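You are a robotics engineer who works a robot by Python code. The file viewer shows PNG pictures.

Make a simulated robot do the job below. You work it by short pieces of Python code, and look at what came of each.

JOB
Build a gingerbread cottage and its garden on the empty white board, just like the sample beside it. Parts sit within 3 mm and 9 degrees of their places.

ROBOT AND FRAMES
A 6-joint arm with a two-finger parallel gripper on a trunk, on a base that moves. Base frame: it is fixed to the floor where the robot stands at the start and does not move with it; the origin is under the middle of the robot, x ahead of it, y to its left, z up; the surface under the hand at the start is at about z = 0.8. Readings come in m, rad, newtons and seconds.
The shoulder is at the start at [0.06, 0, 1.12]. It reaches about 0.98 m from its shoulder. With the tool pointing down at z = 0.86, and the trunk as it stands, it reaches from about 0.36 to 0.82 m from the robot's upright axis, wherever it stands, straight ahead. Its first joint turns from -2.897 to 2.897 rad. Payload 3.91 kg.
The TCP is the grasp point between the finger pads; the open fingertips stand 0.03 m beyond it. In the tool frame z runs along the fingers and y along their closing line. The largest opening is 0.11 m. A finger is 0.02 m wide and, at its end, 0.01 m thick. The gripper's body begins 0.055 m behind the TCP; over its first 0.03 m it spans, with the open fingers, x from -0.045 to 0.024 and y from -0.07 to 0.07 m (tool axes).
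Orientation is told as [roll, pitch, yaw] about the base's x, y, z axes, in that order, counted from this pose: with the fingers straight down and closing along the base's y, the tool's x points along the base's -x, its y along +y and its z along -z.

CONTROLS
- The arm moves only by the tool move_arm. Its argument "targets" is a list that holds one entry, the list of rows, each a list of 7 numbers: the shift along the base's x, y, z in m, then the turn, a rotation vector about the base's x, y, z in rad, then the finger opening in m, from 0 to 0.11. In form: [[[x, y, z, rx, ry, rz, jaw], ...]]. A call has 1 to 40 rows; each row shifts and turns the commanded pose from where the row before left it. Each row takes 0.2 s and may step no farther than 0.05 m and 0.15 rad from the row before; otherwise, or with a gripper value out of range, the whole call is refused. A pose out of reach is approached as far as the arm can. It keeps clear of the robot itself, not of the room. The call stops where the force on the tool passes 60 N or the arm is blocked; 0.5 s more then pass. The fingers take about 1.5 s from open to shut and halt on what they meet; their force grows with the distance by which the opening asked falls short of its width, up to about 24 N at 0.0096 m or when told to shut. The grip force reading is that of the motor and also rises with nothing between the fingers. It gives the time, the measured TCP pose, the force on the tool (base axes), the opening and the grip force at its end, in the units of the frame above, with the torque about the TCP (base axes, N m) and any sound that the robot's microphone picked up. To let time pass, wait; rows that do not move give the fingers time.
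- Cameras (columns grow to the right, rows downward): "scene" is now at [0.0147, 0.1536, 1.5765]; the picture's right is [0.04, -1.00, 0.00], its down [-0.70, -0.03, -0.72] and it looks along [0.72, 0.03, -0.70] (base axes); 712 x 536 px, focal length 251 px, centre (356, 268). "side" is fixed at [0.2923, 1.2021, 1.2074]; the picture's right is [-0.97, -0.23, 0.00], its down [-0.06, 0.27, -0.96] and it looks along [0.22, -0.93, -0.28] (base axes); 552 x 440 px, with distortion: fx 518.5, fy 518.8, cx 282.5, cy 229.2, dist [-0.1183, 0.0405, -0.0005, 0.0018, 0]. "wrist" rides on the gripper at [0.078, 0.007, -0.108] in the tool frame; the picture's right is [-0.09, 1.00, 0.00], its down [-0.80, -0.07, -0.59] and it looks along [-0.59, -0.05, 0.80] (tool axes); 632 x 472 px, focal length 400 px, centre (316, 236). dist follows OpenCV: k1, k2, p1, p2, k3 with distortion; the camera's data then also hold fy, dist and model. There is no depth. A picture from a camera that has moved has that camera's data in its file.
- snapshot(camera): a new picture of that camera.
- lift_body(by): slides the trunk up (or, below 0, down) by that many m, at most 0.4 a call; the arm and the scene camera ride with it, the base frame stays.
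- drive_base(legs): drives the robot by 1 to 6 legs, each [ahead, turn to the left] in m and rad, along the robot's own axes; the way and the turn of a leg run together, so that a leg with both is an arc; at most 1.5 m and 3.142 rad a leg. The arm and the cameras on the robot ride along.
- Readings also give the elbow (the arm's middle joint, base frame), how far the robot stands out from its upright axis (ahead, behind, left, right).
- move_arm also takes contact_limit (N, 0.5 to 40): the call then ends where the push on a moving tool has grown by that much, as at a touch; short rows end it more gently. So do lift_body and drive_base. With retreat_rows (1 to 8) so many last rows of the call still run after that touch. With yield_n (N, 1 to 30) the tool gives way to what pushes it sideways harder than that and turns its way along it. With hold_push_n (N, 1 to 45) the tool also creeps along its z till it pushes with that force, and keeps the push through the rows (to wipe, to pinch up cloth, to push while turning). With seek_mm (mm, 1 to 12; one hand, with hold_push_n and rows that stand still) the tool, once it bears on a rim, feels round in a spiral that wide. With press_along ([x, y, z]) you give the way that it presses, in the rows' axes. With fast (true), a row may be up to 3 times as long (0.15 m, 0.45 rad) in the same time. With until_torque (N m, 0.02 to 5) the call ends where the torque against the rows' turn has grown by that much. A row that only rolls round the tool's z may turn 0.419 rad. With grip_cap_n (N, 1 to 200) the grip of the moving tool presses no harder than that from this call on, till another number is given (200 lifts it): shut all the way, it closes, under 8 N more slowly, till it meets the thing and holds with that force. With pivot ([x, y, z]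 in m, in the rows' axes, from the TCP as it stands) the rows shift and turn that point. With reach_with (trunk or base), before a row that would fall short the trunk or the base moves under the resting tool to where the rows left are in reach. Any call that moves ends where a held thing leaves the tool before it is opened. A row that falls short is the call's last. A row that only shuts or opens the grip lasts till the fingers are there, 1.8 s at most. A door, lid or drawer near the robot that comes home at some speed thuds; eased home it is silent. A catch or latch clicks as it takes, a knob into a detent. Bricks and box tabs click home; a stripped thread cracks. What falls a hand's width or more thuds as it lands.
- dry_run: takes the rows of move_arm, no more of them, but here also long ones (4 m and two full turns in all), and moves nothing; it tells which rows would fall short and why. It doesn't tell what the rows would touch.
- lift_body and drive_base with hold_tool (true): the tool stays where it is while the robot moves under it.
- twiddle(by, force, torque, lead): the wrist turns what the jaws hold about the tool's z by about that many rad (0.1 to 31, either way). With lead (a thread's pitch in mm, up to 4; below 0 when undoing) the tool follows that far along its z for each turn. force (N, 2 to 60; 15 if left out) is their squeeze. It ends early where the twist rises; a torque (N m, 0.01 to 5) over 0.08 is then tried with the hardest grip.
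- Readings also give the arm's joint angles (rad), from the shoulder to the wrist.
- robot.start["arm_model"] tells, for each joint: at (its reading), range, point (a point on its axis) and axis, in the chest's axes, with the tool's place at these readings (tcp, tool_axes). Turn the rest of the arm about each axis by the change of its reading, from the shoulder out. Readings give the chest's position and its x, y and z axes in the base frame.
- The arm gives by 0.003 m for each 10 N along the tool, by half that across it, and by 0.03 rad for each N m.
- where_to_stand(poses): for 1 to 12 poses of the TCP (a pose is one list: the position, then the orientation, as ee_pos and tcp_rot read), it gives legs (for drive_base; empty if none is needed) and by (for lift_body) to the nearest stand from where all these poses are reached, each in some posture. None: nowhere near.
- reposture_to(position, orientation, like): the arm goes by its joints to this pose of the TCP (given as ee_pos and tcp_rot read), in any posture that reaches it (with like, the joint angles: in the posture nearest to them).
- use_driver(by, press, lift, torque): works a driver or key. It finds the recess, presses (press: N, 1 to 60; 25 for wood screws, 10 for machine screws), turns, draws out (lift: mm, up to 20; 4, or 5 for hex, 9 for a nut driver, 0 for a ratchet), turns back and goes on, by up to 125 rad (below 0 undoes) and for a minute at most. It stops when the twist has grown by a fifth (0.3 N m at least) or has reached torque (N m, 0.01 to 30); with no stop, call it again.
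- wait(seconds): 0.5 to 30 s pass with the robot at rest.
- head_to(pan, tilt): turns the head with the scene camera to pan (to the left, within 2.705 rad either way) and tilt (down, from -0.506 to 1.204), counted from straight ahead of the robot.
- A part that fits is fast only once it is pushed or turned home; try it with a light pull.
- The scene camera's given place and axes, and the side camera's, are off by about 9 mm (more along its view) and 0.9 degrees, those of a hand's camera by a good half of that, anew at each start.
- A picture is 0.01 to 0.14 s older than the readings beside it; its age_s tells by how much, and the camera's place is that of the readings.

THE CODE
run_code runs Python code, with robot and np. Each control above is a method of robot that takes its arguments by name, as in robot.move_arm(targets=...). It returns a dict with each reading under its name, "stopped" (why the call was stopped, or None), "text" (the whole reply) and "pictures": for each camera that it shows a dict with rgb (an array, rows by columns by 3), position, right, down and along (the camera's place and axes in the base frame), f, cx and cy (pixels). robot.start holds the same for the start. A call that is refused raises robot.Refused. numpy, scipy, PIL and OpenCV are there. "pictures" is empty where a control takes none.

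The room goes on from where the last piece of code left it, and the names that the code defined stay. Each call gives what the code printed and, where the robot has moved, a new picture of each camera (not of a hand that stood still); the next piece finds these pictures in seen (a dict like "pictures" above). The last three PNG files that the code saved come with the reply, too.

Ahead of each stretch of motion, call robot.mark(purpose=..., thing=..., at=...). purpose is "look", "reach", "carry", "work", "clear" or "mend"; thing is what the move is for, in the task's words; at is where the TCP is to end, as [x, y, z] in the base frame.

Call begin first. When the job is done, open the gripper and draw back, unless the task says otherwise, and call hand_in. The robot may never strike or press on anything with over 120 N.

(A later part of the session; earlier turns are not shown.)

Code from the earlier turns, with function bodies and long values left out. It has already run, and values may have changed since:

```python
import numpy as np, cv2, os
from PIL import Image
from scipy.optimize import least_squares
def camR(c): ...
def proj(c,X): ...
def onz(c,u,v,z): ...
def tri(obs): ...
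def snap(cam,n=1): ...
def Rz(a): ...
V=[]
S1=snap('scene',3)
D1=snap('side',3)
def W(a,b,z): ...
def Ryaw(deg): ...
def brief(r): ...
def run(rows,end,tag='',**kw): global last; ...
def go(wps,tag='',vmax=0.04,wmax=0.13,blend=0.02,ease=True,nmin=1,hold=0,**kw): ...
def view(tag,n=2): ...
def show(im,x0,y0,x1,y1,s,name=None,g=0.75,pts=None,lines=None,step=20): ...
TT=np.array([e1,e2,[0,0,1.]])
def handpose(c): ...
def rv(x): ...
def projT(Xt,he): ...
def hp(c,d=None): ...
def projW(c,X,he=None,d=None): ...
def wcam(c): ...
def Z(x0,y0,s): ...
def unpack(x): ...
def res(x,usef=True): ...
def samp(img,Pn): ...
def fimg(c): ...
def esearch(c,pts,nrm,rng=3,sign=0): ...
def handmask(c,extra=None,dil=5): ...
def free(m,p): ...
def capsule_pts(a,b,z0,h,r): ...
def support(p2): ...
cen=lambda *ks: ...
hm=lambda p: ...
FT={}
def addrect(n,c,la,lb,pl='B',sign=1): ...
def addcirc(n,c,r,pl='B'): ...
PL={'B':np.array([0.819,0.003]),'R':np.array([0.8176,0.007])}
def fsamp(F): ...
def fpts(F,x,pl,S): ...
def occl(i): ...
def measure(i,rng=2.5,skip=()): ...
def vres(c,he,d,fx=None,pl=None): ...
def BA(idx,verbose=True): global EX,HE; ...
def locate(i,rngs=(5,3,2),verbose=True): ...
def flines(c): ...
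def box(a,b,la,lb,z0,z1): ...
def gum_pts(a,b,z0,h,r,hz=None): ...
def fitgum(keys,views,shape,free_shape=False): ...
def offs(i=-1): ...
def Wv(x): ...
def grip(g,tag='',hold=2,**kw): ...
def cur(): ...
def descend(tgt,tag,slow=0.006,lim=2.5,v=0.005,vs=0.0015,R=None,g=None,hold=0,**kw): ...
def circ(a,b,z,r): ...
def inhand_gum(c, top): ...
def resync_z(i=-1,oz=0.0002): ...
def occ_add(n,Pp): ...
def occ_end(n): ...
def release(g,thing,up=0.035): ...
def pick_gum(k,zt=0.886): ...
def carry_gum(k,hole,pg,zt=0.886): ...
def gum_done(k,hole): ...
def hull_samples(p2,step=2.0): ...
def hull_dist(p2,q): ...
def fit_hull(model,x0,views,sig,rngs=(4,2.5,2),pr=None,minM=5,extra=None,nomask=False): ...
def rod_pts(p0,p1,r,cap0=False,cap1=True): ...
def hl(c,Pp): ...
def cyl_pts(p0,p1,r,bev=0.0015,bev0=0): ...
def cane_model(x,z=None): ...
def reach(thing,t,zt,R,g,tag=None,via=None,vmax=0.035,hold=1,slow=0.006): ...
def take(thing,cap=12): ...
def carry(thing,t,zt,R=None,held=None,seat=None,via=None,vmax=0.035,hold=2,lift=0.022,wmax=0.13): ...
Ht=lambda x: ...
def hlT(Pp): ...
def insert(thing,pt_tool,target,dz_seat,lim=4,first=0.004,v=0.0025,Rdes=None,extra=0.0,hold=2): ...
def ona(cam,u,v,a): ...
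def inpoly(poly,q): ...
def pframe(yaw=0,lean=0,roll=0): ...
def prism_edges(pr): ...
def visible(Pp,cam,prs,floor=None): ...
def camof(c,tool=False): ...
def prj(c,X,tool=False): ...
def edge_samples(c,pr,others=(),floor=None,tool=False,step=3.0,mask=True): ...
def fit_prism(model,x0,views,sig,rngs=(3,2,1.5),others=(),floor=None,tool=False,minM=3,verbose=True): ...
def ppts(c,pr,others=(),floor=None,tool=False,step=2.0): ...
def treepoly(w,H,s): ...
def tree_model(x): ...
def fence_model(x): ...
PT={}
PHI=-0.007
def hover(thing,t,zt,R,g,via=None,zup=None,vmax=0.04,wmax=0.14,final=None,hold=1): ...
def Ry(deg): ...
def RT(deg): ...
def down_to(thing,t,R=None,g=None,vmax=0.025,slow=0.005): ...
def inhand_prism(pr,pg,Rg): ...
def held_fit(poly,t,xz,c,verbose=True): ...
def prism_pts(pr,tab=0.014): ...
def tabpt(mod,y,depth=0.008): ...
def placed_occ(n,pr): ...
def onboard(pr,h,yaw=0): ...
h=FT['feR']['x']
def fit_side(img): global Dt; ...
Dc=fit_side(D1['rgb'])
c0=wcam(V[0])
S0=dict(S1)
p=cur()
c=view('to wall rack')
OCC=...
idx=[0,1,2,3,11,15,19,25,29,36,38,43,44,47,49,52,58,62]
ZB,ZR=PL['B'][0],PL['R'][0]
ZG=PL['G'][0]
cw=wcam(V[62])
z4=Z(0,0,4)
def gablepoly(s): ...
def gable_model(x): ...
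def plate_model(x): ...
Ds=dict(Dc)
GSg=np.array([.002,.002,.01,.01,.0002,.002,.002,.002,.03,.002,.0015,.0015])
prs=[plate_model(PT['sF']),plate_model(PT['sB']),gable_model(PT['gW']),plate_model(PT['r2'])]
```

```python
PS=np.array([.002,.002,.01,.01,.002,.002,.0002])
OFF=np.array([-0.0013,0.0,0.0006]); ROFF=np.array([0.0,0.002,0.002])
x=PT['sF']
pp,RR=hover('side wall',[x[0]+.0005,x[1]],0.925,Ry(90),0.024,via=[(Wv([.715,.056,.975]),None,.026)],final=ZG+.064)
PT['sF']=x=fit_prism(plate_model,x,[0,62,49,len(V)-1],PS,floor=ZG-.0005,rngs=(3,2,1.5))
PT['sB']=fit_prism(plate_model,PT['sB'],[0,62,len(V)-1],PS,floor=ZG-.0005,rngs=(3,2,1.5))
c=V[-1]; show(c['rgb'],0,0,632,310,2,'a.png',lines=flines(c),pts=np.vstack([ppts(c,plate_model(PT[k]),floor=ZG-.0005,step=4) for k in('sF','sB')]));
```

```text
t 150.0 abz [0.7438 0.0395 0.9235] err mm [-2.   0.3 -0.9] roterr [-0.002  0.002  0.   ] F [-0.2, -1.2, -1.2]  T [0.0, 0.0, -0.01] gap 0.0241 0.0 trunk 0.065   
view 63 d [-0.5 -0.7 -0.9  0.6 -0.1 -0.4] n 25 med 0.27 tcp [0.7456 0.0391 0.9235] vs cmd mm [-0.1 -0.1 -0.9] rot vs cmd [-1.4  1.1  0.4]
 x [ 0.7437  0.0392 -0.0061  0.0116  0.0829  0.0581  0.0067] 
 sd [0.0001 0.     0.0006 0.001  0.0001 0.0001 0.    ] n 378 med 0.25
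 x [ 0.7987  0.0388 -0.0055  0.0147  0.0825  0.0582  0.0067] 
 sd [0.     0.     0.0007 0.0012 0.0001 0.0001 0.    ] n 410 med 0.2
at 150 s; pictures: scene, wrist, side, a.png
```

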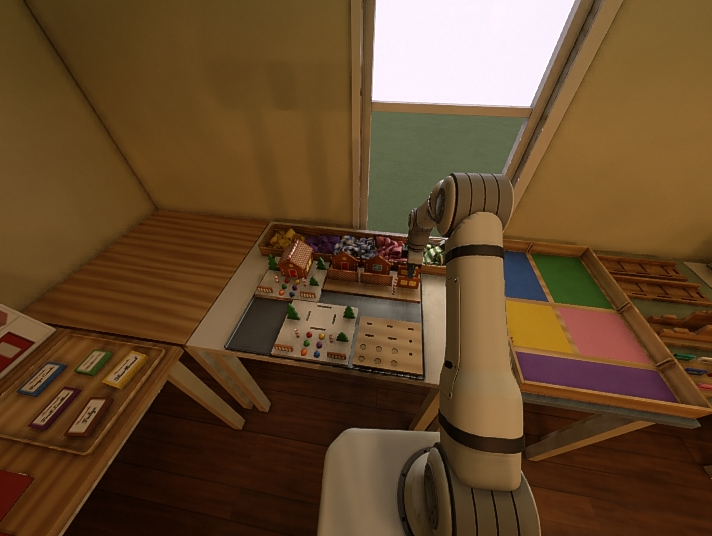

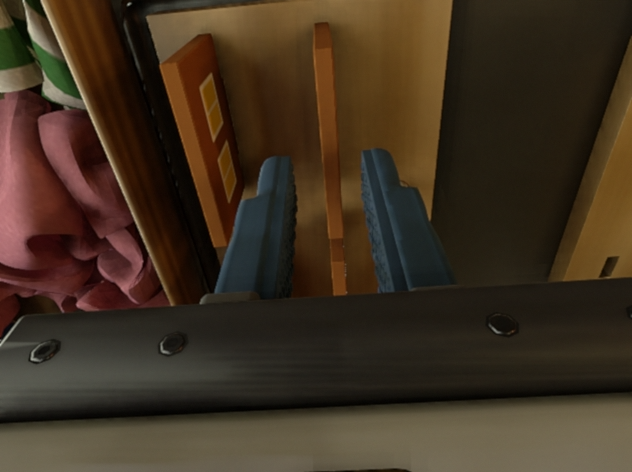

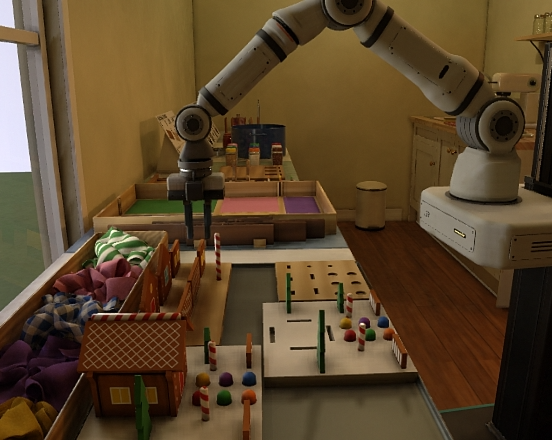

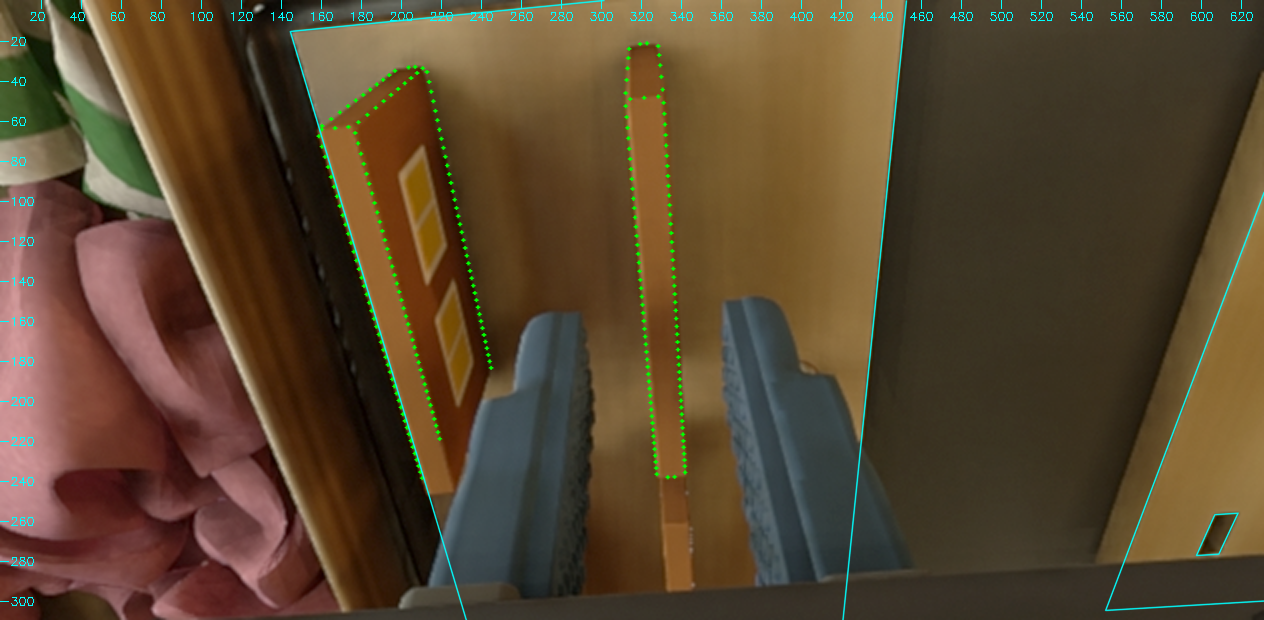

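```python
down_to('side wall',[x[0]+.0005,x[1],ZG+.063])
pg,Rg=take('side wall',cap=20); ih=inhand_prism(plate_model(x),pg,Rg); print(ih[2],ih[3])
def tilt_in(ih): return -np.arctan2(ih[3][0,2],-ih[3][2,2])
c=V[-1]; mod,y=held_fit(ih[0],ih[1],[ih[2][0],ih[2][2],tilt_in(ih)],c)
h=FT['lw']['x']; occ_end('sideF'); seat=pg[2]+ZB-ZG
OFF=np.array([-0.0013,0.0003,0.0006])
pp,RR=carry('left side wall',[h[0]+y[0],h[1],seat+.02],1.0,R=Ry(0),held=prism_pts(ih),seat=seat,vmax=.04,lift=.02)
c=V[-1]; mod,y=held_fit(ih[0],ih[1],[y[0],y[2],y[5]],c)
A=show(c['rgb'],270,30,390,230,5,lines=flines(c),pts=ppts(c,mod(y),tool=True));B=show(c['rgb'],270,30,390,230,5);Image.fromarray(np.hstack([A,B])).save('a.png')
D=snap('side',4); show(D['rgb'],260,290,350,360,12,'b.png');
```

```text
t 151.5 abz [0.7422 0.039  0.882 ] err mm [-2.2 -0.2 -0.4] roterr [-0.002  0.002  0.   ] F [0.2, -0.2, -0.9]  T [-0.01, -0.01, 0.01] gap 0.0241 0.0 trunk 0.065   
view 64 d [ 0.1 -0.2  0.1  0.6  0.5  0.1] n 15 med 0.09 tcp [0.7441 0.0398 0.8828] vs cmd mm [-0.3  0.6  0.4] rot vs cmd [-0.8  1.6 -0.2]
t 152.7 abz [0.7418 0.0388 0.8823] err mm [-2.6 -0.4 -0.1] roterr [-0.002  0.002  0.   ] F [-1.4, -0.6, 1.5] [-0.13, -0.11, 0.42] T [-0.02, 0.02, 0.02] gap 0.0063 22.5 trunk 0.065   
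view 65 d [-0.  -0.2 -0.1  0.5  0.1 -0.1] n 17 med 0.07 tcp [0.7437 0.0392 0.8828] vs cmd mm [-0.7 -0.   0.4] rot vs cmd [-0.9  2.3 -0.4]
[-0.     -0.0001  0.0643] [[-1.     -0.0033  0.0009]
 [ 0.0032 -0.9999 -0.0112]
 [-0.001   0.0112 -0.9999]]
 x [-0.0004 -0.0001  0.0645  0.0019 -0.0063 -0.0037] 
 sd [0.0001 0.0002 0.0003 0.0034 0.0014 0.0013] n 72 med 0.27
t 157.3 abz [0.5561 0.3814 0.9042] err mm [-2.4  0.2 -0.9] roterr [-0.005  0.002  0.006] F [-0.6, -0.4, -0.9] [0.32, 0.29, -0.54] T [-0.01, 0.01, -0.04] gap 0.0063 22.4 trunk 0.065   
view 66 d [-0.2  0.  -0.5 -1.   0.1  0.4] n 84 med 0.08 tcp [0.5558 0.3813 0.905 ] vs cmd mm [-2.8  0.1 -0.2] rot vs cmd [-4.5  2.6  5.9]
 x [-0.0005 -0.      0.064  -0.0017  0.0011 -0.0048] 
 sd [0.0001 0.0001 0.0003 0.0011 0.001  0.0015] n 73 med 0.17
at 157 s; pictures: scene, wrist, side, a.png, b.png
```

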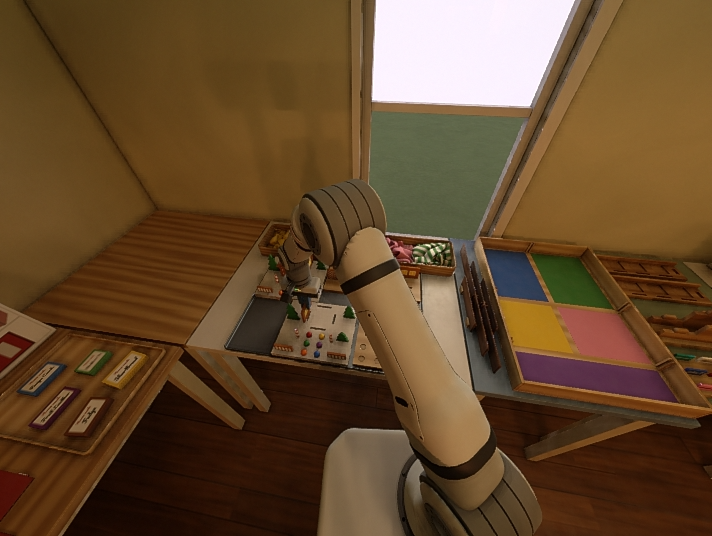

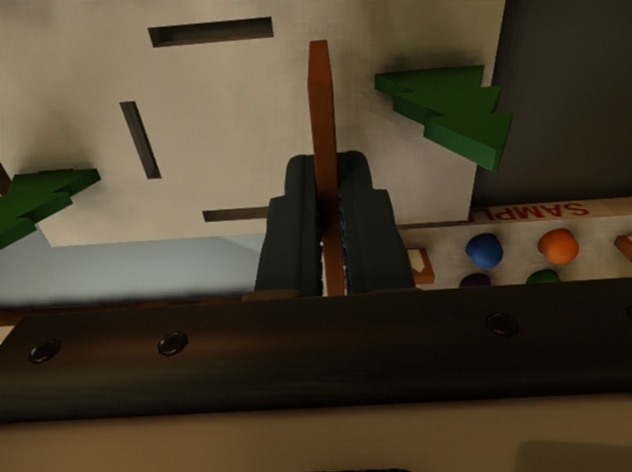

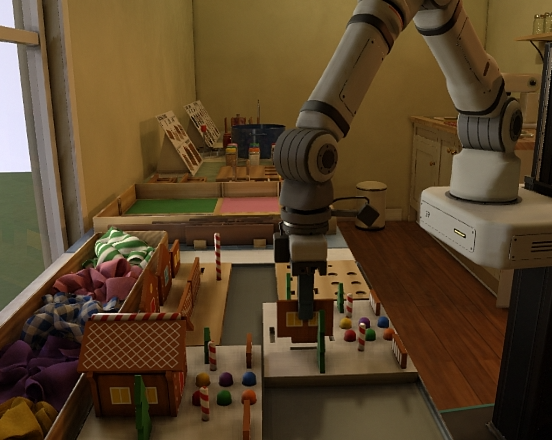

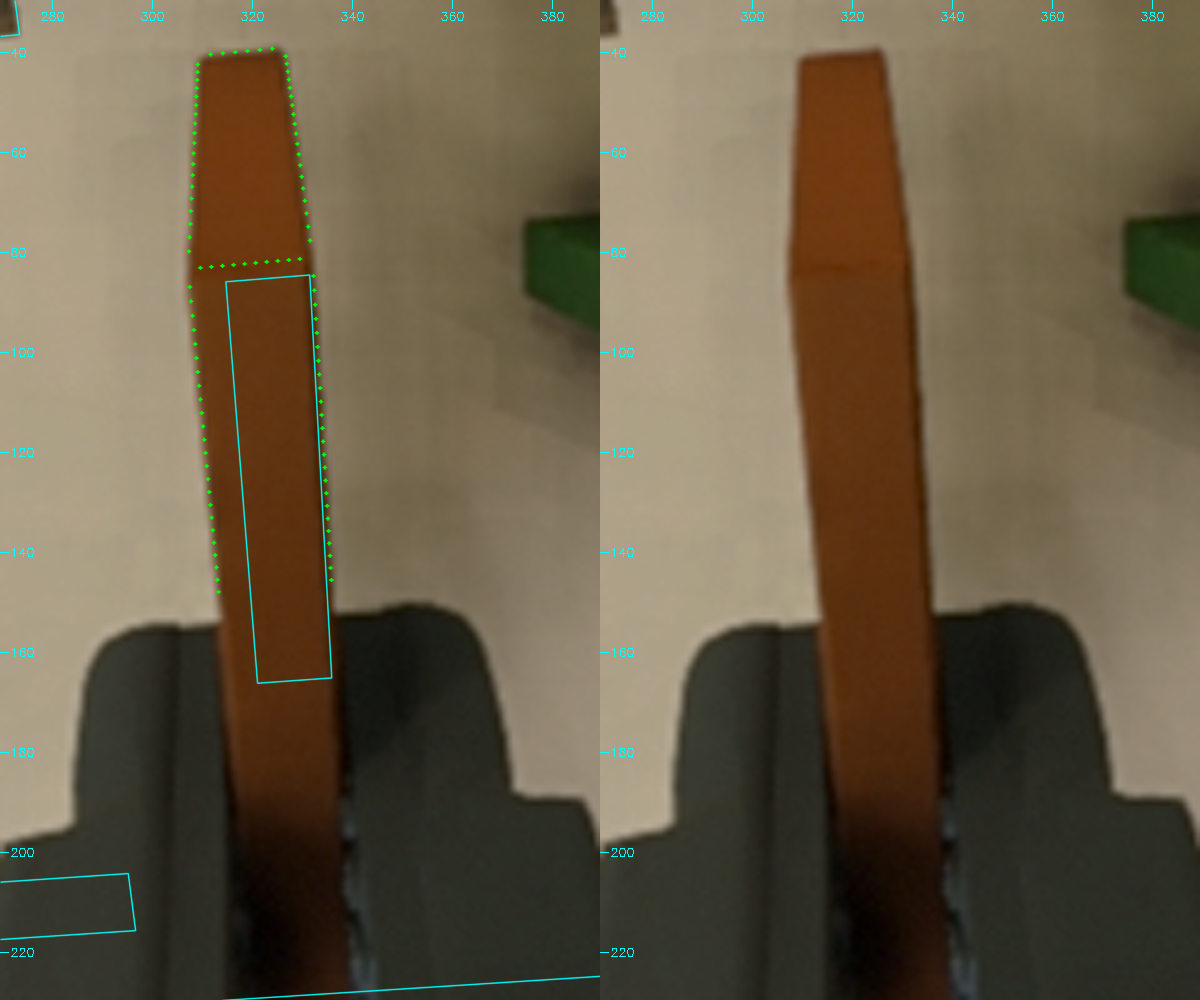

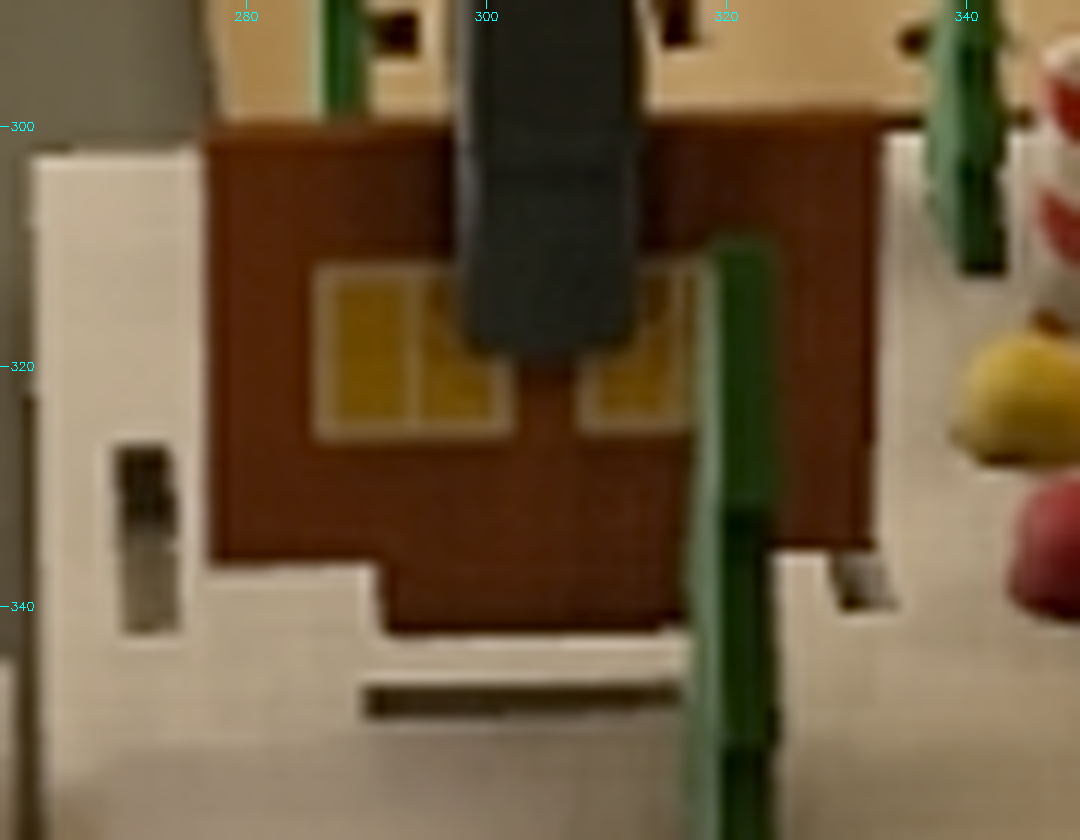

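```python
r=insert('left side wall',tabpt(mod,y),h,seat,first=0.004,lim=7,v=.002,extra=0.0006)
D=snap('side',4); show(D['rgb'],260,290,350,360,12,'b.png');
```

```text
corr mm [  1.3813   0.5475 -19.8244]
t 159.8 abz [0.5578 0.381  0.884 ] err mm [-2.1 -0.8 -1.3] roterr [-0.006  0.001  0.006] F [0.3, -0.5, -0.5] [-0.39, -0.38, -0.3] T [-0.05, 0.01, 0.02] gap 0.0063 22.5 trunk 0.065   
view 67 d [ 0.  -0.1 -0.4 -0.2  0.6  0.2] n 83 med 0.11 tcp [0.5581 0.382  0.885 ] vs cmd mm [-1.8  0.2 -0.3] rot vs cmd [-4.6  2.3  5.9]
height over seat mm -0.7 xy off mm [0.9341 0.0902]
at 160 s; pictures: scene, wrist, side, b.png
```

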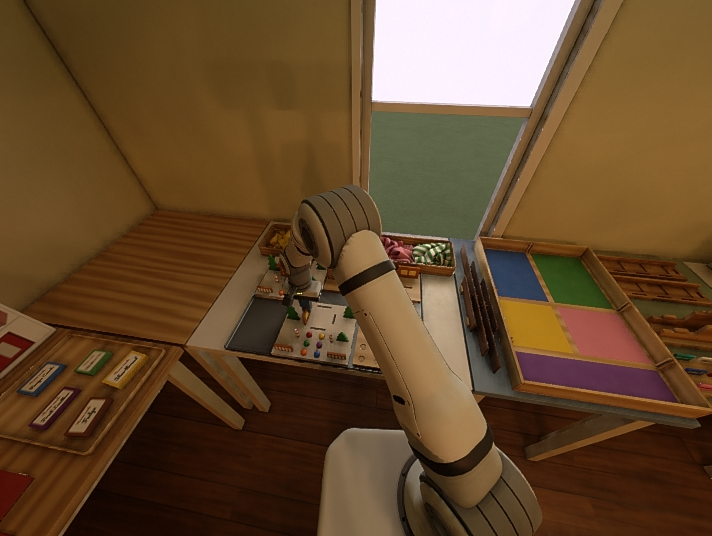

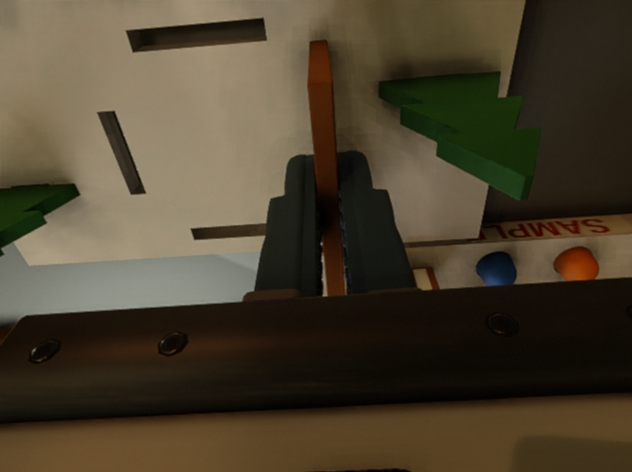

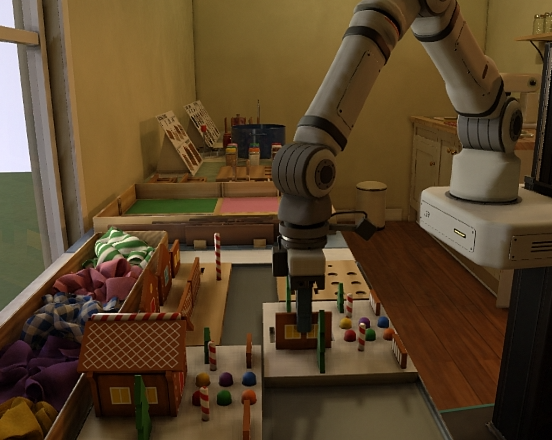

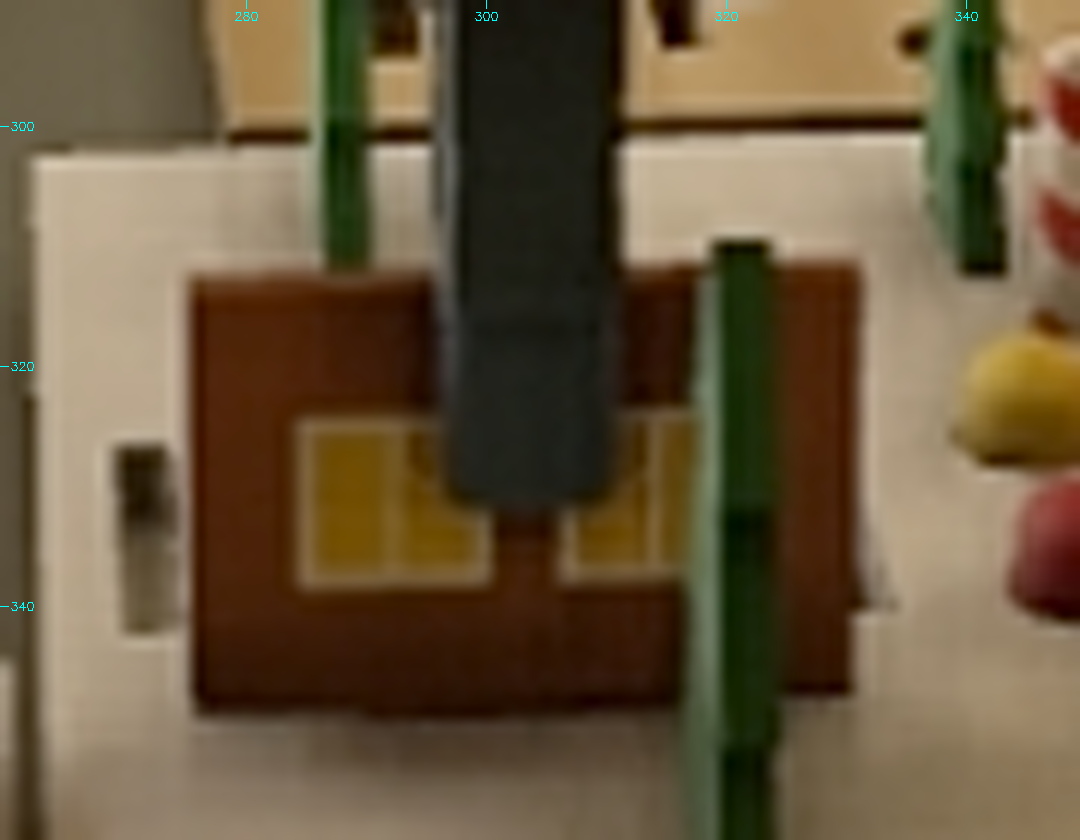

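```python
def sidecam(n=4):
    k=dict(Dc); k['rgb']=snap('side',n)['rgb']; return k
Ds=sidecam()
def wallB(x): return np.array([(-x[4]/2,0),(x[4]/2,0),(x[4]/2,x[5]),(-x[4]/2,x[5])]),x[6],np.array([x[0],x[1],ZB+x[7]]),pframe(PHI+np.pi/2+x[2],x[3])
treeB=onboard(tree_model(PT['tall']),FT['tL']['x'])
xw=fit_prism(wallB,[h[0],h[1],0,0,.0826,.058,.0065,0],[Ds],[.002,.0003,.003,.003,.001,.001,.0001,.001],others=[treeB],floor=ZB-.0005,rngs=(2,1.5))
print('off mm',(xw[0]-h[0])*1e3)
pp,RR=hp(V[-1]); poly,t,o,M=mod(y); print('wrist: base centre',pp+RR@o, 'slots',FT['fg']['x'],FT['bg']['x'],h)
```

```text
x [ 0.5575  0.3815 -0.0004 -0.0003  0.0824  0.0584  0.0065  0.    ] 
 sd [0.0001 0.0003 0.0029 0.003  0.0002 0.0003 0.0001 0.0003] n 67 med 0.14
off mm -0.1672818812559207
wrist: base centre [0.5585 0.3817 0.821 ] slots [0.5114 0.3358 0.0076 0.0527] [0.6033 0.3351 0.0076 0.0527] [0.5576 0.3815 0.0406 0.0077]
at 160 s; pictures: none, as the robot has not moved
```

```python
def refine_side(img,names):
    base=dict(Dc); c=dict(Dc); c['rgb']=img
    def cam(d):
        C=camR(base)@rv(d[:3]).T; k=dict(base); k.update(position=base['position']+d[3:],right=C[0],down=C[1],along=C[2]); return k
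    d=np.zeros(6)
    for it in range(2):
        k=cam(d); A=[];Q=[];Nn=[];nm=[]
        for n in names:
            F=FT[n]; Pp,N=fpts(F,F['x'],PL[F['pl']],fsamp(F)); p=proj(k,Pp); t=proj(k,Pp+1e-4*np.c_[-N[:,1],N[:,0],0*N[:,0]])-p; o=proj(k,Pp+1e-4*np.c_[N,0*N[:,0]])-p
            nr=np.c_[t[:,1],-t[:,0]]; nr/=np.linalg.norm(nr,axis=1)[:,None]; nr*=np.sign((nr*o).sum(1))[:,None]
            q,M,off=esearch(c,p,nr,1.5,F['sign']); g=(M>10)&(np.abs(off)<1.4); A.append(Pp[g]);Q.append(q[g]);Nn.append(nr[g]); nm+=[n]*g.sum()
        A,Q,Nn=map(np.vstack,(A,Q,Nn))
        s=least_squares(lambda d:np.r_[((proj(cam(d),A)-Q)*Nn).sum(1)/.3,d[:3]/.005,d[3:]/.004],d,x_scale=1e-3,loss='soft_l1'); d=s.x
    rr=s.fun[:-6]*.3; nm=np.array(nm)
    for n in names:
        m=(nm==n)&(np.abs(Nn[:,0])>.7)
        if m.any(): print(n,np.round([np.median(rr[m&(Nn[:,0]*sg>0)]*sg) if (m&(Nn[:,0]*sg>0)).any() else np.nan for sg in(-1,1)],2),end='; ')
    print(d); return cam(d)
Dc=refine_side(D1['rgb'],['board','rack','wrack','fg','bg','lw','rw','tL','tBR','tFR','feL','feR','cL','cR','gFL','gFR','gML','gMR','gBL','gBR'])
Ds=dict(Dc,rgb=Ds['rgb'])
xw=fit_prism(wallB,[h[0],h[1],0,0,.0826,.058,.0065,0],[Ds],[.002,.0003,.003,.003,.001,.001,.0001,.001],others=[treeB],floor=ZB-.0005,rngs=(2,1.5))
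c=V[-1]; A=show(c['rgb'],230,5,350,105,8,lines=flines(c),pts=ppts(c,mod(y),tool=True)); Image.fromarray(A).save('a.png')
q,M_,off=esearch(c,np.array([[314,40.5],[318,40.2],[322,39.9]]),np.array([[0,1.]]*3),2); print(q,[onz(wcam(c),*p,ZB) for p in q])
```

```text
board [-0.04 -0.08]; rack [ 0.26 -0.12]; wrack [ 0.09 -0.16]; fg [-0.06  0.32]; bg [ 0.01 -0.1 ]; lw [0.   0.04]; rw [-0.07 -0.11]; tL [0.06 0.58]; tBR [0.12 0.07]; tFR [-0.21  0.45]; feL [-0.09 -0.18]; feR [-0.04  0.37]; cL [-0.4   0.39]; cR [-0.28  0.57]; gFL [-0.32  0.15]; gFR [-0.33  0.16]; gML [-0.44  0.71]; gMR [-0.52  0.51]; gBL [-0.51  0.45]; gBR [-0.19  0.48]; [ 0.0022 -0.0008  0.      0.0001  0.0009  0.002 ]
 x [ 0.5577  0.3816 -0.0005 -0.0003  0.0826  0.0586  0.0065 -0.0005] 
 sd [0.0001 0.0003 0.0029 0.003  0.0002 0.0003 0.0001 0.0003] n 67 med 0.15
[[314.      40.1157]
 [318.      39.7271]
 [322.      39.4635]] [array([0.5169, 0.3803, 0.8215]), array([0.5169, 0.3818, 0.8215]), array([0.517 , 0.3833, 0.8215])]
at 160 s; pictures: a.png
```

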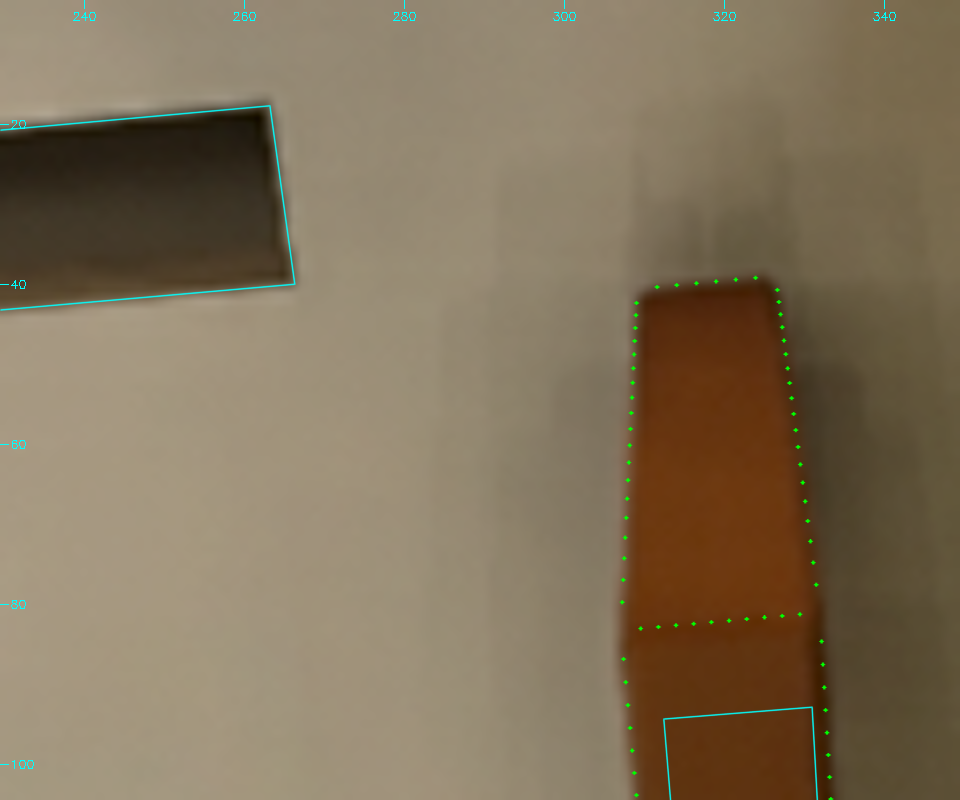

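```python
release(0.022,'left side wall',up=.05); FT['lw']['until']=len(V)-3
LW=(plate_model(PT['sF'])[0],.0065,np.array([.558,.3816,ZB]),pframe(PHI+np.pi/2)); placed_occ('lwB',LW)
addrect('s_sF',[.744,.0392],.0076,.0406,pl='G'); FT['s_sF']['since']=len(V)
x=PT['sB']; p=cur(); OFF=np.array([-0.001,0.0002,0.0])
robot.mark(purpose='reach',thing='second side wall',at=list(W(x[0],x[1],ZG+.063)))
go([(Wv([p[0],p[1],.935]),None,None),(Wv([.575,.35,.96]),Ry(8),.024),(Wv([.655,.255,.99]),Ry(40),.024)],'leave lw',blend=.015,wmax=.14); c=view('leave lw'); locate(len(V)-1)
show(c['rgb'],0,0,632,310,2,'a.png',lines=flines(c));
pp,RR=hover('second side wall',[x[0]+.0005,x[1]],0.925,Ry(90),0.024,via=[(Wv([.775,.075,.985]),Ry(84),None)],final=ZG+.063)
PT['sB']=x=fit_prism(plate_model,x,[0,62,63,len(V)-1],PS,floor=ZG-.0005,rngs=(3,2,1.5))
```

```text
t 160.6 abz [0.558  0.3811 0.8837] err mm [-1.9 -0.7 -1.6] roterr [-0.006  0.003  0.006] F [0.1, -0.5, 0.2] [-0.02, -0.41, 0.13] T [-0.03, -0.02, 0.0] gap 0.0224 0.1 trunk 0.065   
t 162.9 abz [0.6546 0.2563 0.9907] err mm [-0.4  1.3  0.7] roterr [-0.004  0.003  0.002] F [0.7, -0.1, 0.2]  T [-0.01, 0.04, -0.02] gap 0.0244 0.0 trunk 0.065   
view 68 d [-0.1  0.3 -0.8 -0.4  0.  -0.3] n 55 med 0.12 tcp [0.6547 0.2559 0.9899] vs cmd mm [-0.3  0.9 -0.1] rot vs cmd [-3.4  4.6  1.9]
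t 165.2 abz [0.7991 0.0403 0.9255] err mm [-1.1  1.6  0.5] roterr [-0.004 -0.    -0.002] F [0.4, 0.3, -0.2]  T [0.0, -0.03, 0.01] gap 0.0244 0.1 trunk 0.065   
view 69 d [-0.4 -0.5  0.3  0.9 -0.9 -0.3] n 31 med 0.37 tcp [0.7999 0.0395 0.9251] vs cmd mm [-0.3  0.8  0.1] rot vs cmd [-3.8  0.7 -0.8]
 x [ 0.7987  0.0389 -0.0056  0.0128  0.0825  0.0585  0.0067] 
 sd [0.     0.     0.0005 0.0007 0.0001 0.0001 0.    ] n 533 med 0.21
at 165 s; pictures: scene, wrist, side, a.png
```

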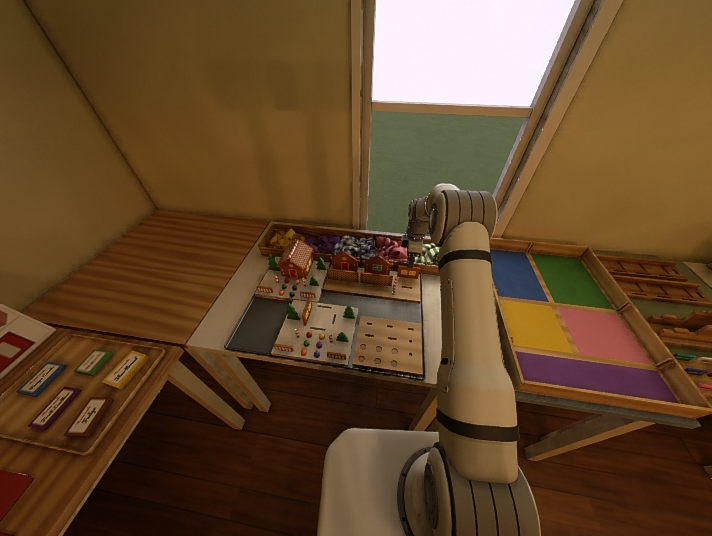

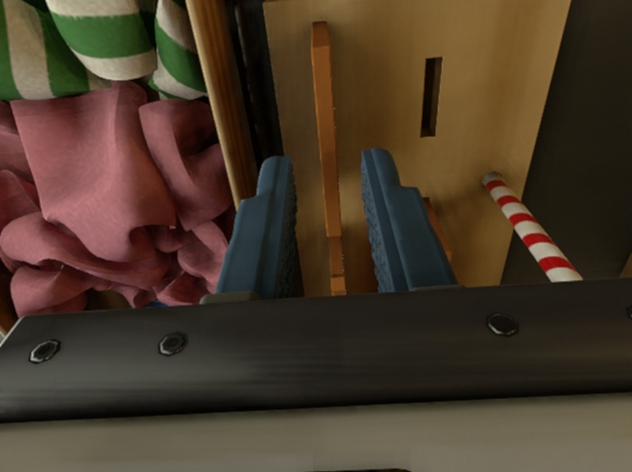

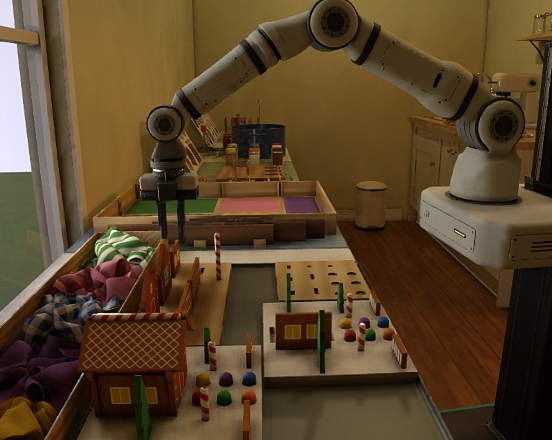

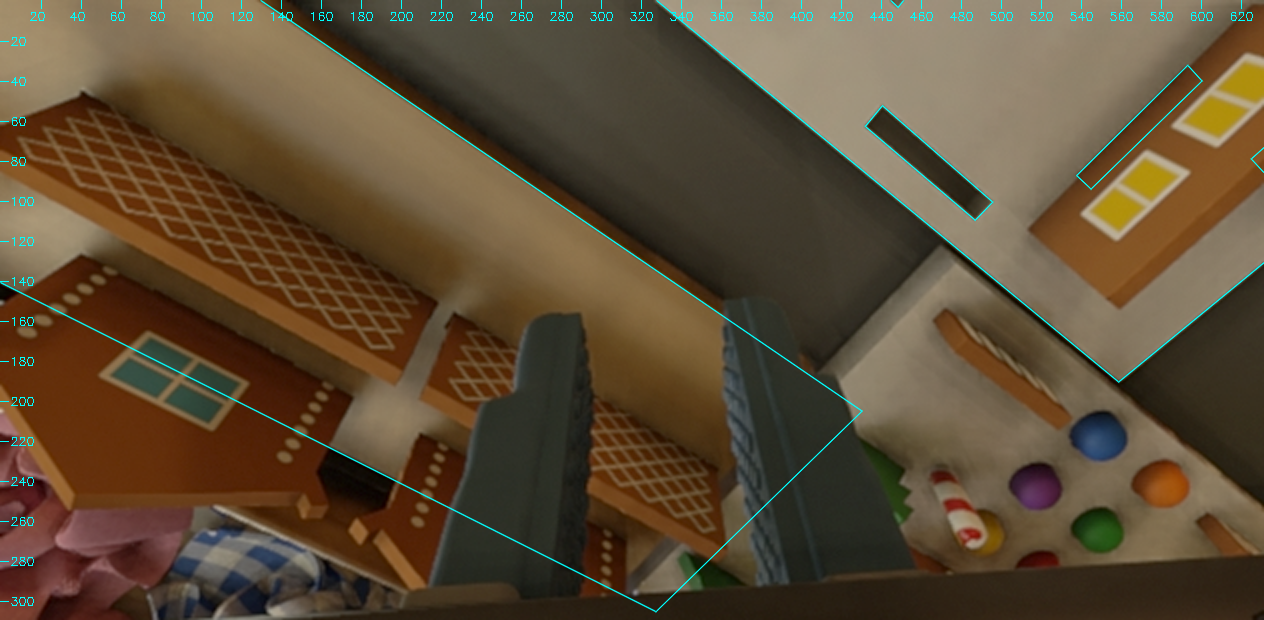

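```python
cw=wcam(V[68]); eL=onz(cw,*Z(0,0,2)(640,590),ZG); print('rack left edge',eL,onz(cw,*Z(0,0,2)(668,538),ZG))
F=FT['wrack']['x']; bR=F[1]-F[3]/2; bL=0.3635; F[1]=(bR+bL)/2; F[3]=bL-bR; F[0]+=-PL['G'][1]*(F[1]-.1869)
down_to('second side wall',[x[0]+.0004,x[1],ZG+.063])
pg,Rg=take('second side wall',cap=20); ih=inhand_prism(plate_model(x),pg,Rg); print(ih[2],ih[3])
c=V[-1]; mod,y=held_fit(ih[0],ih[1],[ih[2][0],ih[2][2],tilt_in(ih)],c)
h=FT['rw']['x']; occ_end('sideB'); seat=pg[2]+ZB-ZG
OFF=np.array([-0.0018,0.0003,0.0]); ROFF=np.array([-0.003,0.003,0.005])
pp,RR=carry('right side wall',[h[0]+y[0],h[1],seat+.018],1.01,R=Ry(0),held=prism_pts(ih),seat=seat,vmax=.04,lift=.02)
addrect('s_sB',[.7992,.0389],.0076,.0406,pl='G'); FT['s_sB']['since']=len(V)
c=V[-1]; mod,y=held_fit(ih[0],ih[1],[y[0],y[2],y[5]],c)
A=show(c['rgb'],270,30,390,230,5,lines=flines(c),pts=ppts(c,mod(y),tool=True));B=show(c['rgb'],270,30,390,230,5);Image.fromarray(np.hstack([A,B])).save('a.png')
```

```text
rack left edge [0.8199 0.3705 0.8186] [0.7858 0.362  0.8186]
t 166.4 abz [0.7985 0.0384 0.8811] err mm [-0.9  0.3 -0.3] roterr [-0.004 -0.001 -0.002] F [1.0, -0.7, -0.1]  T [-0.02, 0.0, 0.04] gap 0.0244 0.0 trunk 0.065   
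view 70 d [-0.  -0.2  0.1  0.8  0.2  0.1] n 37 med 0.41 tcp [0.7992 0.0391 0.882 ] vs cmd mm [-0.2  1.   0.5] rot vs cmd [-4.3  0.7 -2.1]
t 167.6 abz [0.7985 0.0382 0.8813] err mm [-1.   0.1 -0.1] roterr [-0.004 -0.001 -0.002] F [-1.0, -0.5, 1.1] [0.04, 0.1, 0.57] T [0.01, 0.06, 0.03] gap 0.0065 21.8 trunk 0.065   
view 71 d [-0.1 -0.4  0.1  0.9  0.1 -0.2] n 37 med 0.41 tcp [0.7993 0.0388 0.8819] vs cmd mm [-0.2  0.7  0.4] rot vs cmd [-4.4  0.6 -2. ]
[-0.0004  0.0007  0.0633] [[-1.     -0.0054  0.0043]
 [ 0.0054 -0.9999 -0.0143]
 [-0.0044  0.0143 -0.9999]]
 x [-0.0005  0.0001  0.0635 -0.0012 -0.0086 -0.0078] 
 sd [0.0001 0.0001 0.0003 0.0016 0.0013 0.0012] n 74 med 0.36
t 172.5 abz [0.5564 0.2894 0.9027] err mm [-2.   0.3 -0.1] roterr [0.002 0.003 0.001] F [0.7, 0.0, 0.3] [0.35, -0.05, -0.72] T [-0.01, -0.01, 0.0] gap 0.0065 21.6 trunk 0.065   
view 72 d [-0.1 -0.4  2.  -0.1  0.9 -0.2] n 81 med 0.17 tcp [0.5569 0.2899 0.9026] vs cmd mm [-1.4  0.8 -0.1] rot vs cmd [3.1 2.1 2.6]
 x [-0.0005  0.      0.063  -0.0027  0.0007 -0.0052] 
 sd [0.0001 0.0002 0.0003 0.0033 0.0011 0.0013] n 70 med 0.16
at 173 s; pictures: scene, wrist, side, a.png
```

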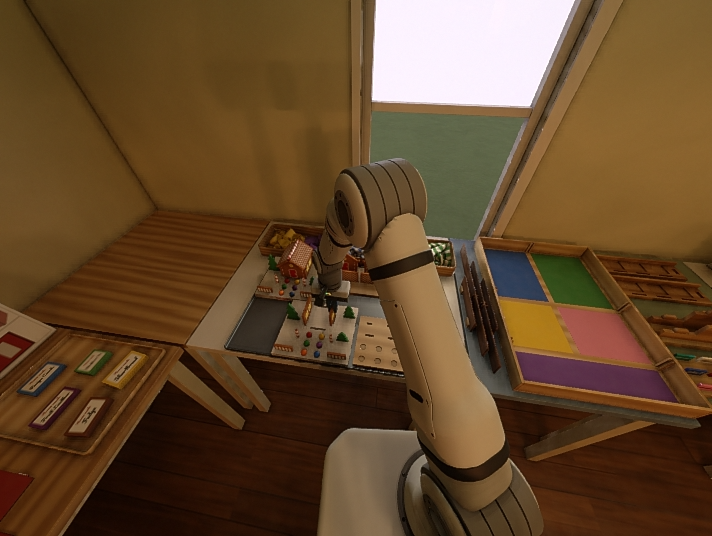

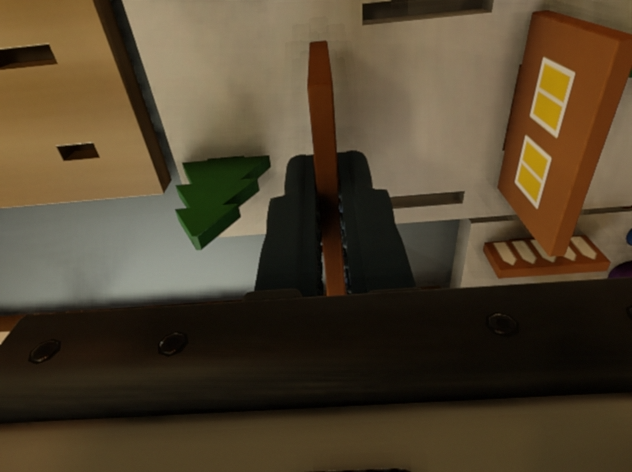

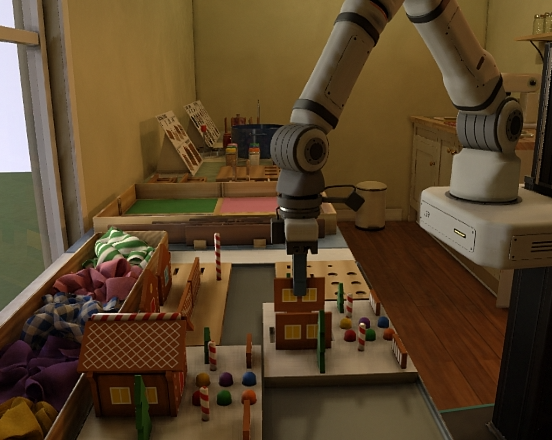

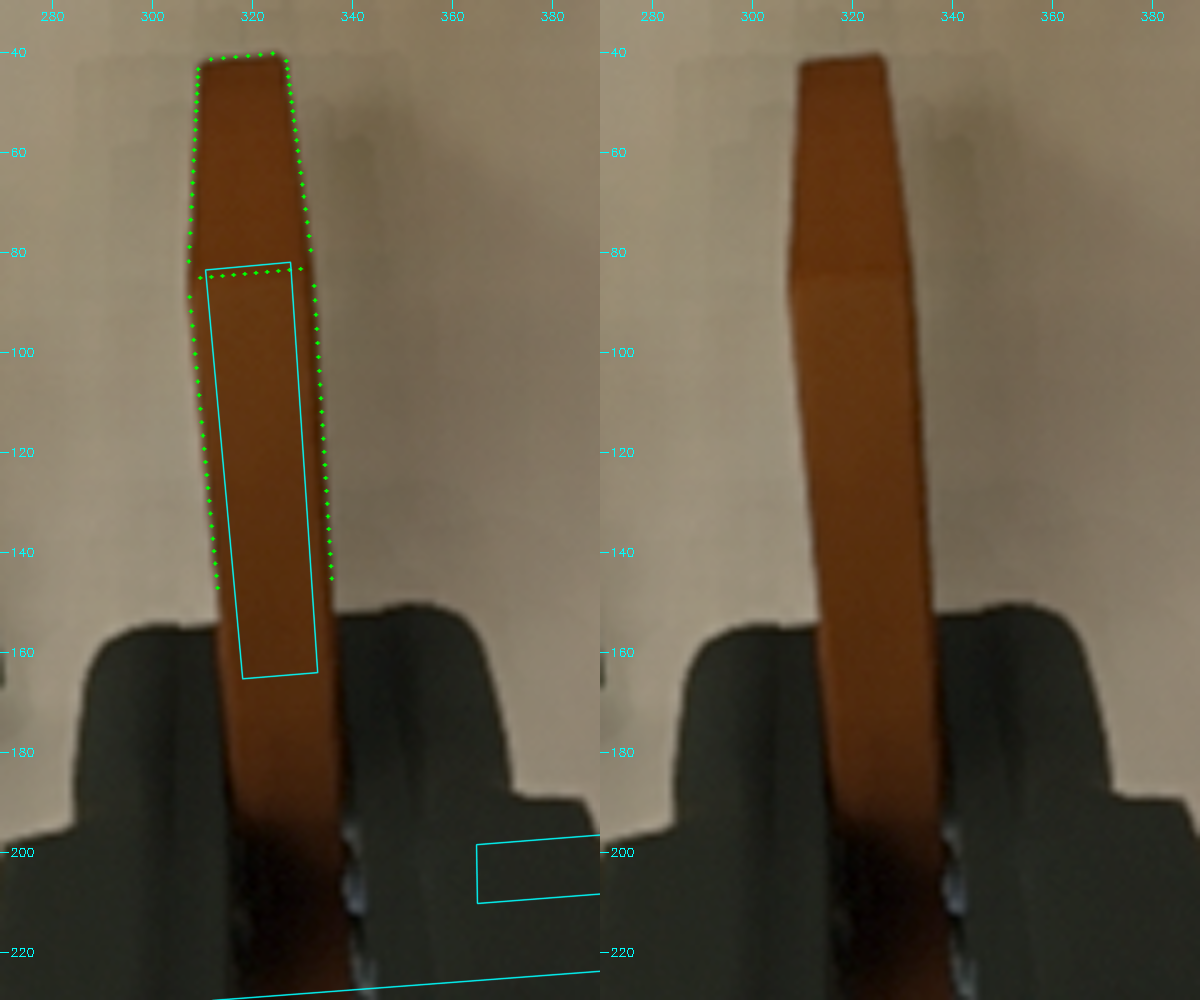

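```python
r=insert('right side wall',tabpt(mod,y),[h[0]-.0001,h[1]],seat,first=0.003,lim=7,v=.002,extra=0.0006)
idx=[0,1,2,11,19,25,36,38,43,44,49,62,63,66,68,69,70,72]
for i in idx: measure(i,3)
BA(idx,False)
for i in idx: measure(i,2)
BA(idx); ZB,ZR=PL['B'][0],PL['R'][0]; ZG=PL['G'][0]
for n in('wrack','fg','bg','lw','rw','s_sF','s_sB'): print(n,FT[n]['x'])
PT['gW']=fit_prism(gable_model,PT['gW'],[0,62,68],GSg,floor=ZG-.0005,rngs=(3,2,1.5))
x=PT['gW'].copy(); x[:2]=[.8005,.2985]
PT['gD']=fit_prism(gable_model,x,[68],np.r_[.001,.004,.005,.005,[1e-5]*8],floor=ZG-.0005,rngs=(5,3,2,1.5))
PT['r2']=fit_prism(plate_model,[.7452,.1615,PHI,0,.122,.052,.0066],[0,62,49,44,38,68],[.002,.002,.01,.01,.002,.002,.0002],floor=ZG-.0005,rngs=(3,2,1.5))
PT['r1']=fit_prism(plate_model,[.7462,.2905,PHI,0,.122,.052,.0066],[38,44,68],[.002,.002,.01,.01,.002,.002,.0002],floor=ZG-.0005,rngs=(4,3,2,1.5))
prs=[gable_model(PT['gW']),gable_model(PT['gD']),plate_model(PT['r2']),plate_model(PT['r1'])]
show(V[68]['rgb'],0,30,400,310,3.5,'a.png',pts=np.vstack([ppts(V[68],p_,floor=ZG-.0005,step=3) for p_ in prs]))
show(V[70]['rgb'],380,130,632,300,4,'b.png');
```

```text
corr mm [ -0.5632  -0.9426 -18.4522]
t 175.1 abz [0.5554 0.2894 0.8853] err mm [-2.4  1.2  1. ] roterr [0.002 0.003 0.001] F [-0.2, 0.0, 0.3] [0.16, -0.24, -0.37] T [0.01, 0.05, 0.02] gap 0.0065 21.7 trunk 0.065   
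view 73 d [-0.4 -0.2  1.5 -0.4 -0.2 -0.4] n 78 med 0.14 tcp [0.557  0.2891 0.8852] vs cmd mm [-0.8  1.   0.9] rot vs cmd [2.1 1.6 2.1]
height over seat mm 0.4 xy off mm [0.6656 0.0876]
HE [-0.0009 -0.0053  0.0024 -0.0061 -0.0066  0.0049] sd [0.0005 0.0005 0.0006 0.0002 0.0001 0.001 ]
EX [0.0192 0.0299 0.0019] PL {'B': array([ 0.8216, -0.0066]), 'R': array([ 0.8194, -0.0065]), 'G': array([ 0.819 , -0.0072])} [0.001  0.0007 0.001  0.0008 0.001  0.0009]
0 v0 [ 0.5  0.   0.5 -0.1  0.2  0.2] 71 0.16
1 v1 [ 0.1  0.2  0.2 -0.1  0.   0.1] 186 0.11
2 v2 [-0.1  0.1  0.1  0.5  0.   0.1] 250 0.1
11 over purple [-0.4 -0.   0.3  0.3 -0.6  0.1] 146 0.12
19 over red [ 0.7 -0.  -0.1  0.2 -0.2  0.1] 107 0.07
25 at orange [ 0.2 -0.1 -1.1  0.3  0.4 -0.4] 118 0.16
36 over right candy cane [ 0.2 -0.1  0.5  0.2 -0.   0.2] 147 0.12
38 hover tall tree [-0.  -0.3 -0.   0.5 -0.6 -0.2] 160 0.08
43 leave tall [ 0.2  0.3  0.  -0.2  0.1  0. ] 102 0.08
44 hover middle tree [ 1.  -0.2  0.3 -0.   0.8  0.2] 173 0.1
49 hover small tree [ 0.2 -0.2  1.4 -1.  -0.   0.5] 140 0.11
62 to wall rack [-0.7  0.3 -0.8 -0.1 -0.6 -0.1] 161 0.1
63 hover side wall [-0.4 -0.4 -0.9  0.1  0.1 -0.4] 25 0.17
66 over left side wall [-0.3  0.1 -0.3 -0.9 -0.1  0.5] 84 0.06
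68 leave lw [ 0.   0.2 -0.9 -0.3  0.1 -0.4] 54 0.11
69 hover second side wall [-0.3 -0.3  0.   0.4 -0.7 -0.4] 34 0.11
70 at second side wall [ 0.1 -0.1 -0.2  0.3  0.4  0.2] 37 0.06
72 over right side wall [-0.1 -0.2  1.1 -0.   0.7 -0.1] 81 0.11
wrack [0.7548 0.1759 0.1406 0.3753]
fg [0.5114 0.3356 0.0077 0.0527]
bg [0.6033 0.335  0.0075 0.0526]
lw [0.5576 0.3813 0.0405 0.0077]
rw [0.557  0.2892 0.0405 0.0076]
s_sF [0.7436 0.0394 0.008  0.0411]
s_sB [0.7992 0.0389 0.0076 0.0406]
 x [0.7993 0.1631 0.0002 0.0046 0.007  0.0518 0.0508 0.1021 0.6526 0.0654 0.006  0.0072] 
 sd [0.0001 0.     0.0009 0.0009 0.     0.     0.0003 0.0001 0.0015 0.0001 0.0001 0.0002] n 429 med 0.26
 x [ 0.8003  0.2949 -0.0031 -0.0025  0.007   0.0518  0.0508  0.1021  0.6526  0.0654  0.006   0.0072] 
 sd [0.0002 0.0001 0.0024 0.003  0.     0.     0.     0.     0.     0.     0.     0.    ] n 66 med 0.18
 x [ 0.744   0.1615 -0.0046  0.0181  0.1232  0.0521  0.0068] 
 sd [0.     0.     0.0005 0.0016 0.0001 0.0001 0.    ] n 526 med 0.26
 x [ 0.7476  0.2914 -0.0048 -0.036   0.1192  0.0521  0.0066] 
 sd [0.0001 0.0002 0.001  0.003  0.0003 0.0002 0.0001] n 176 med 0.27
at 175 s; pictures: scene, wrist, side, a.png, b.png
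```

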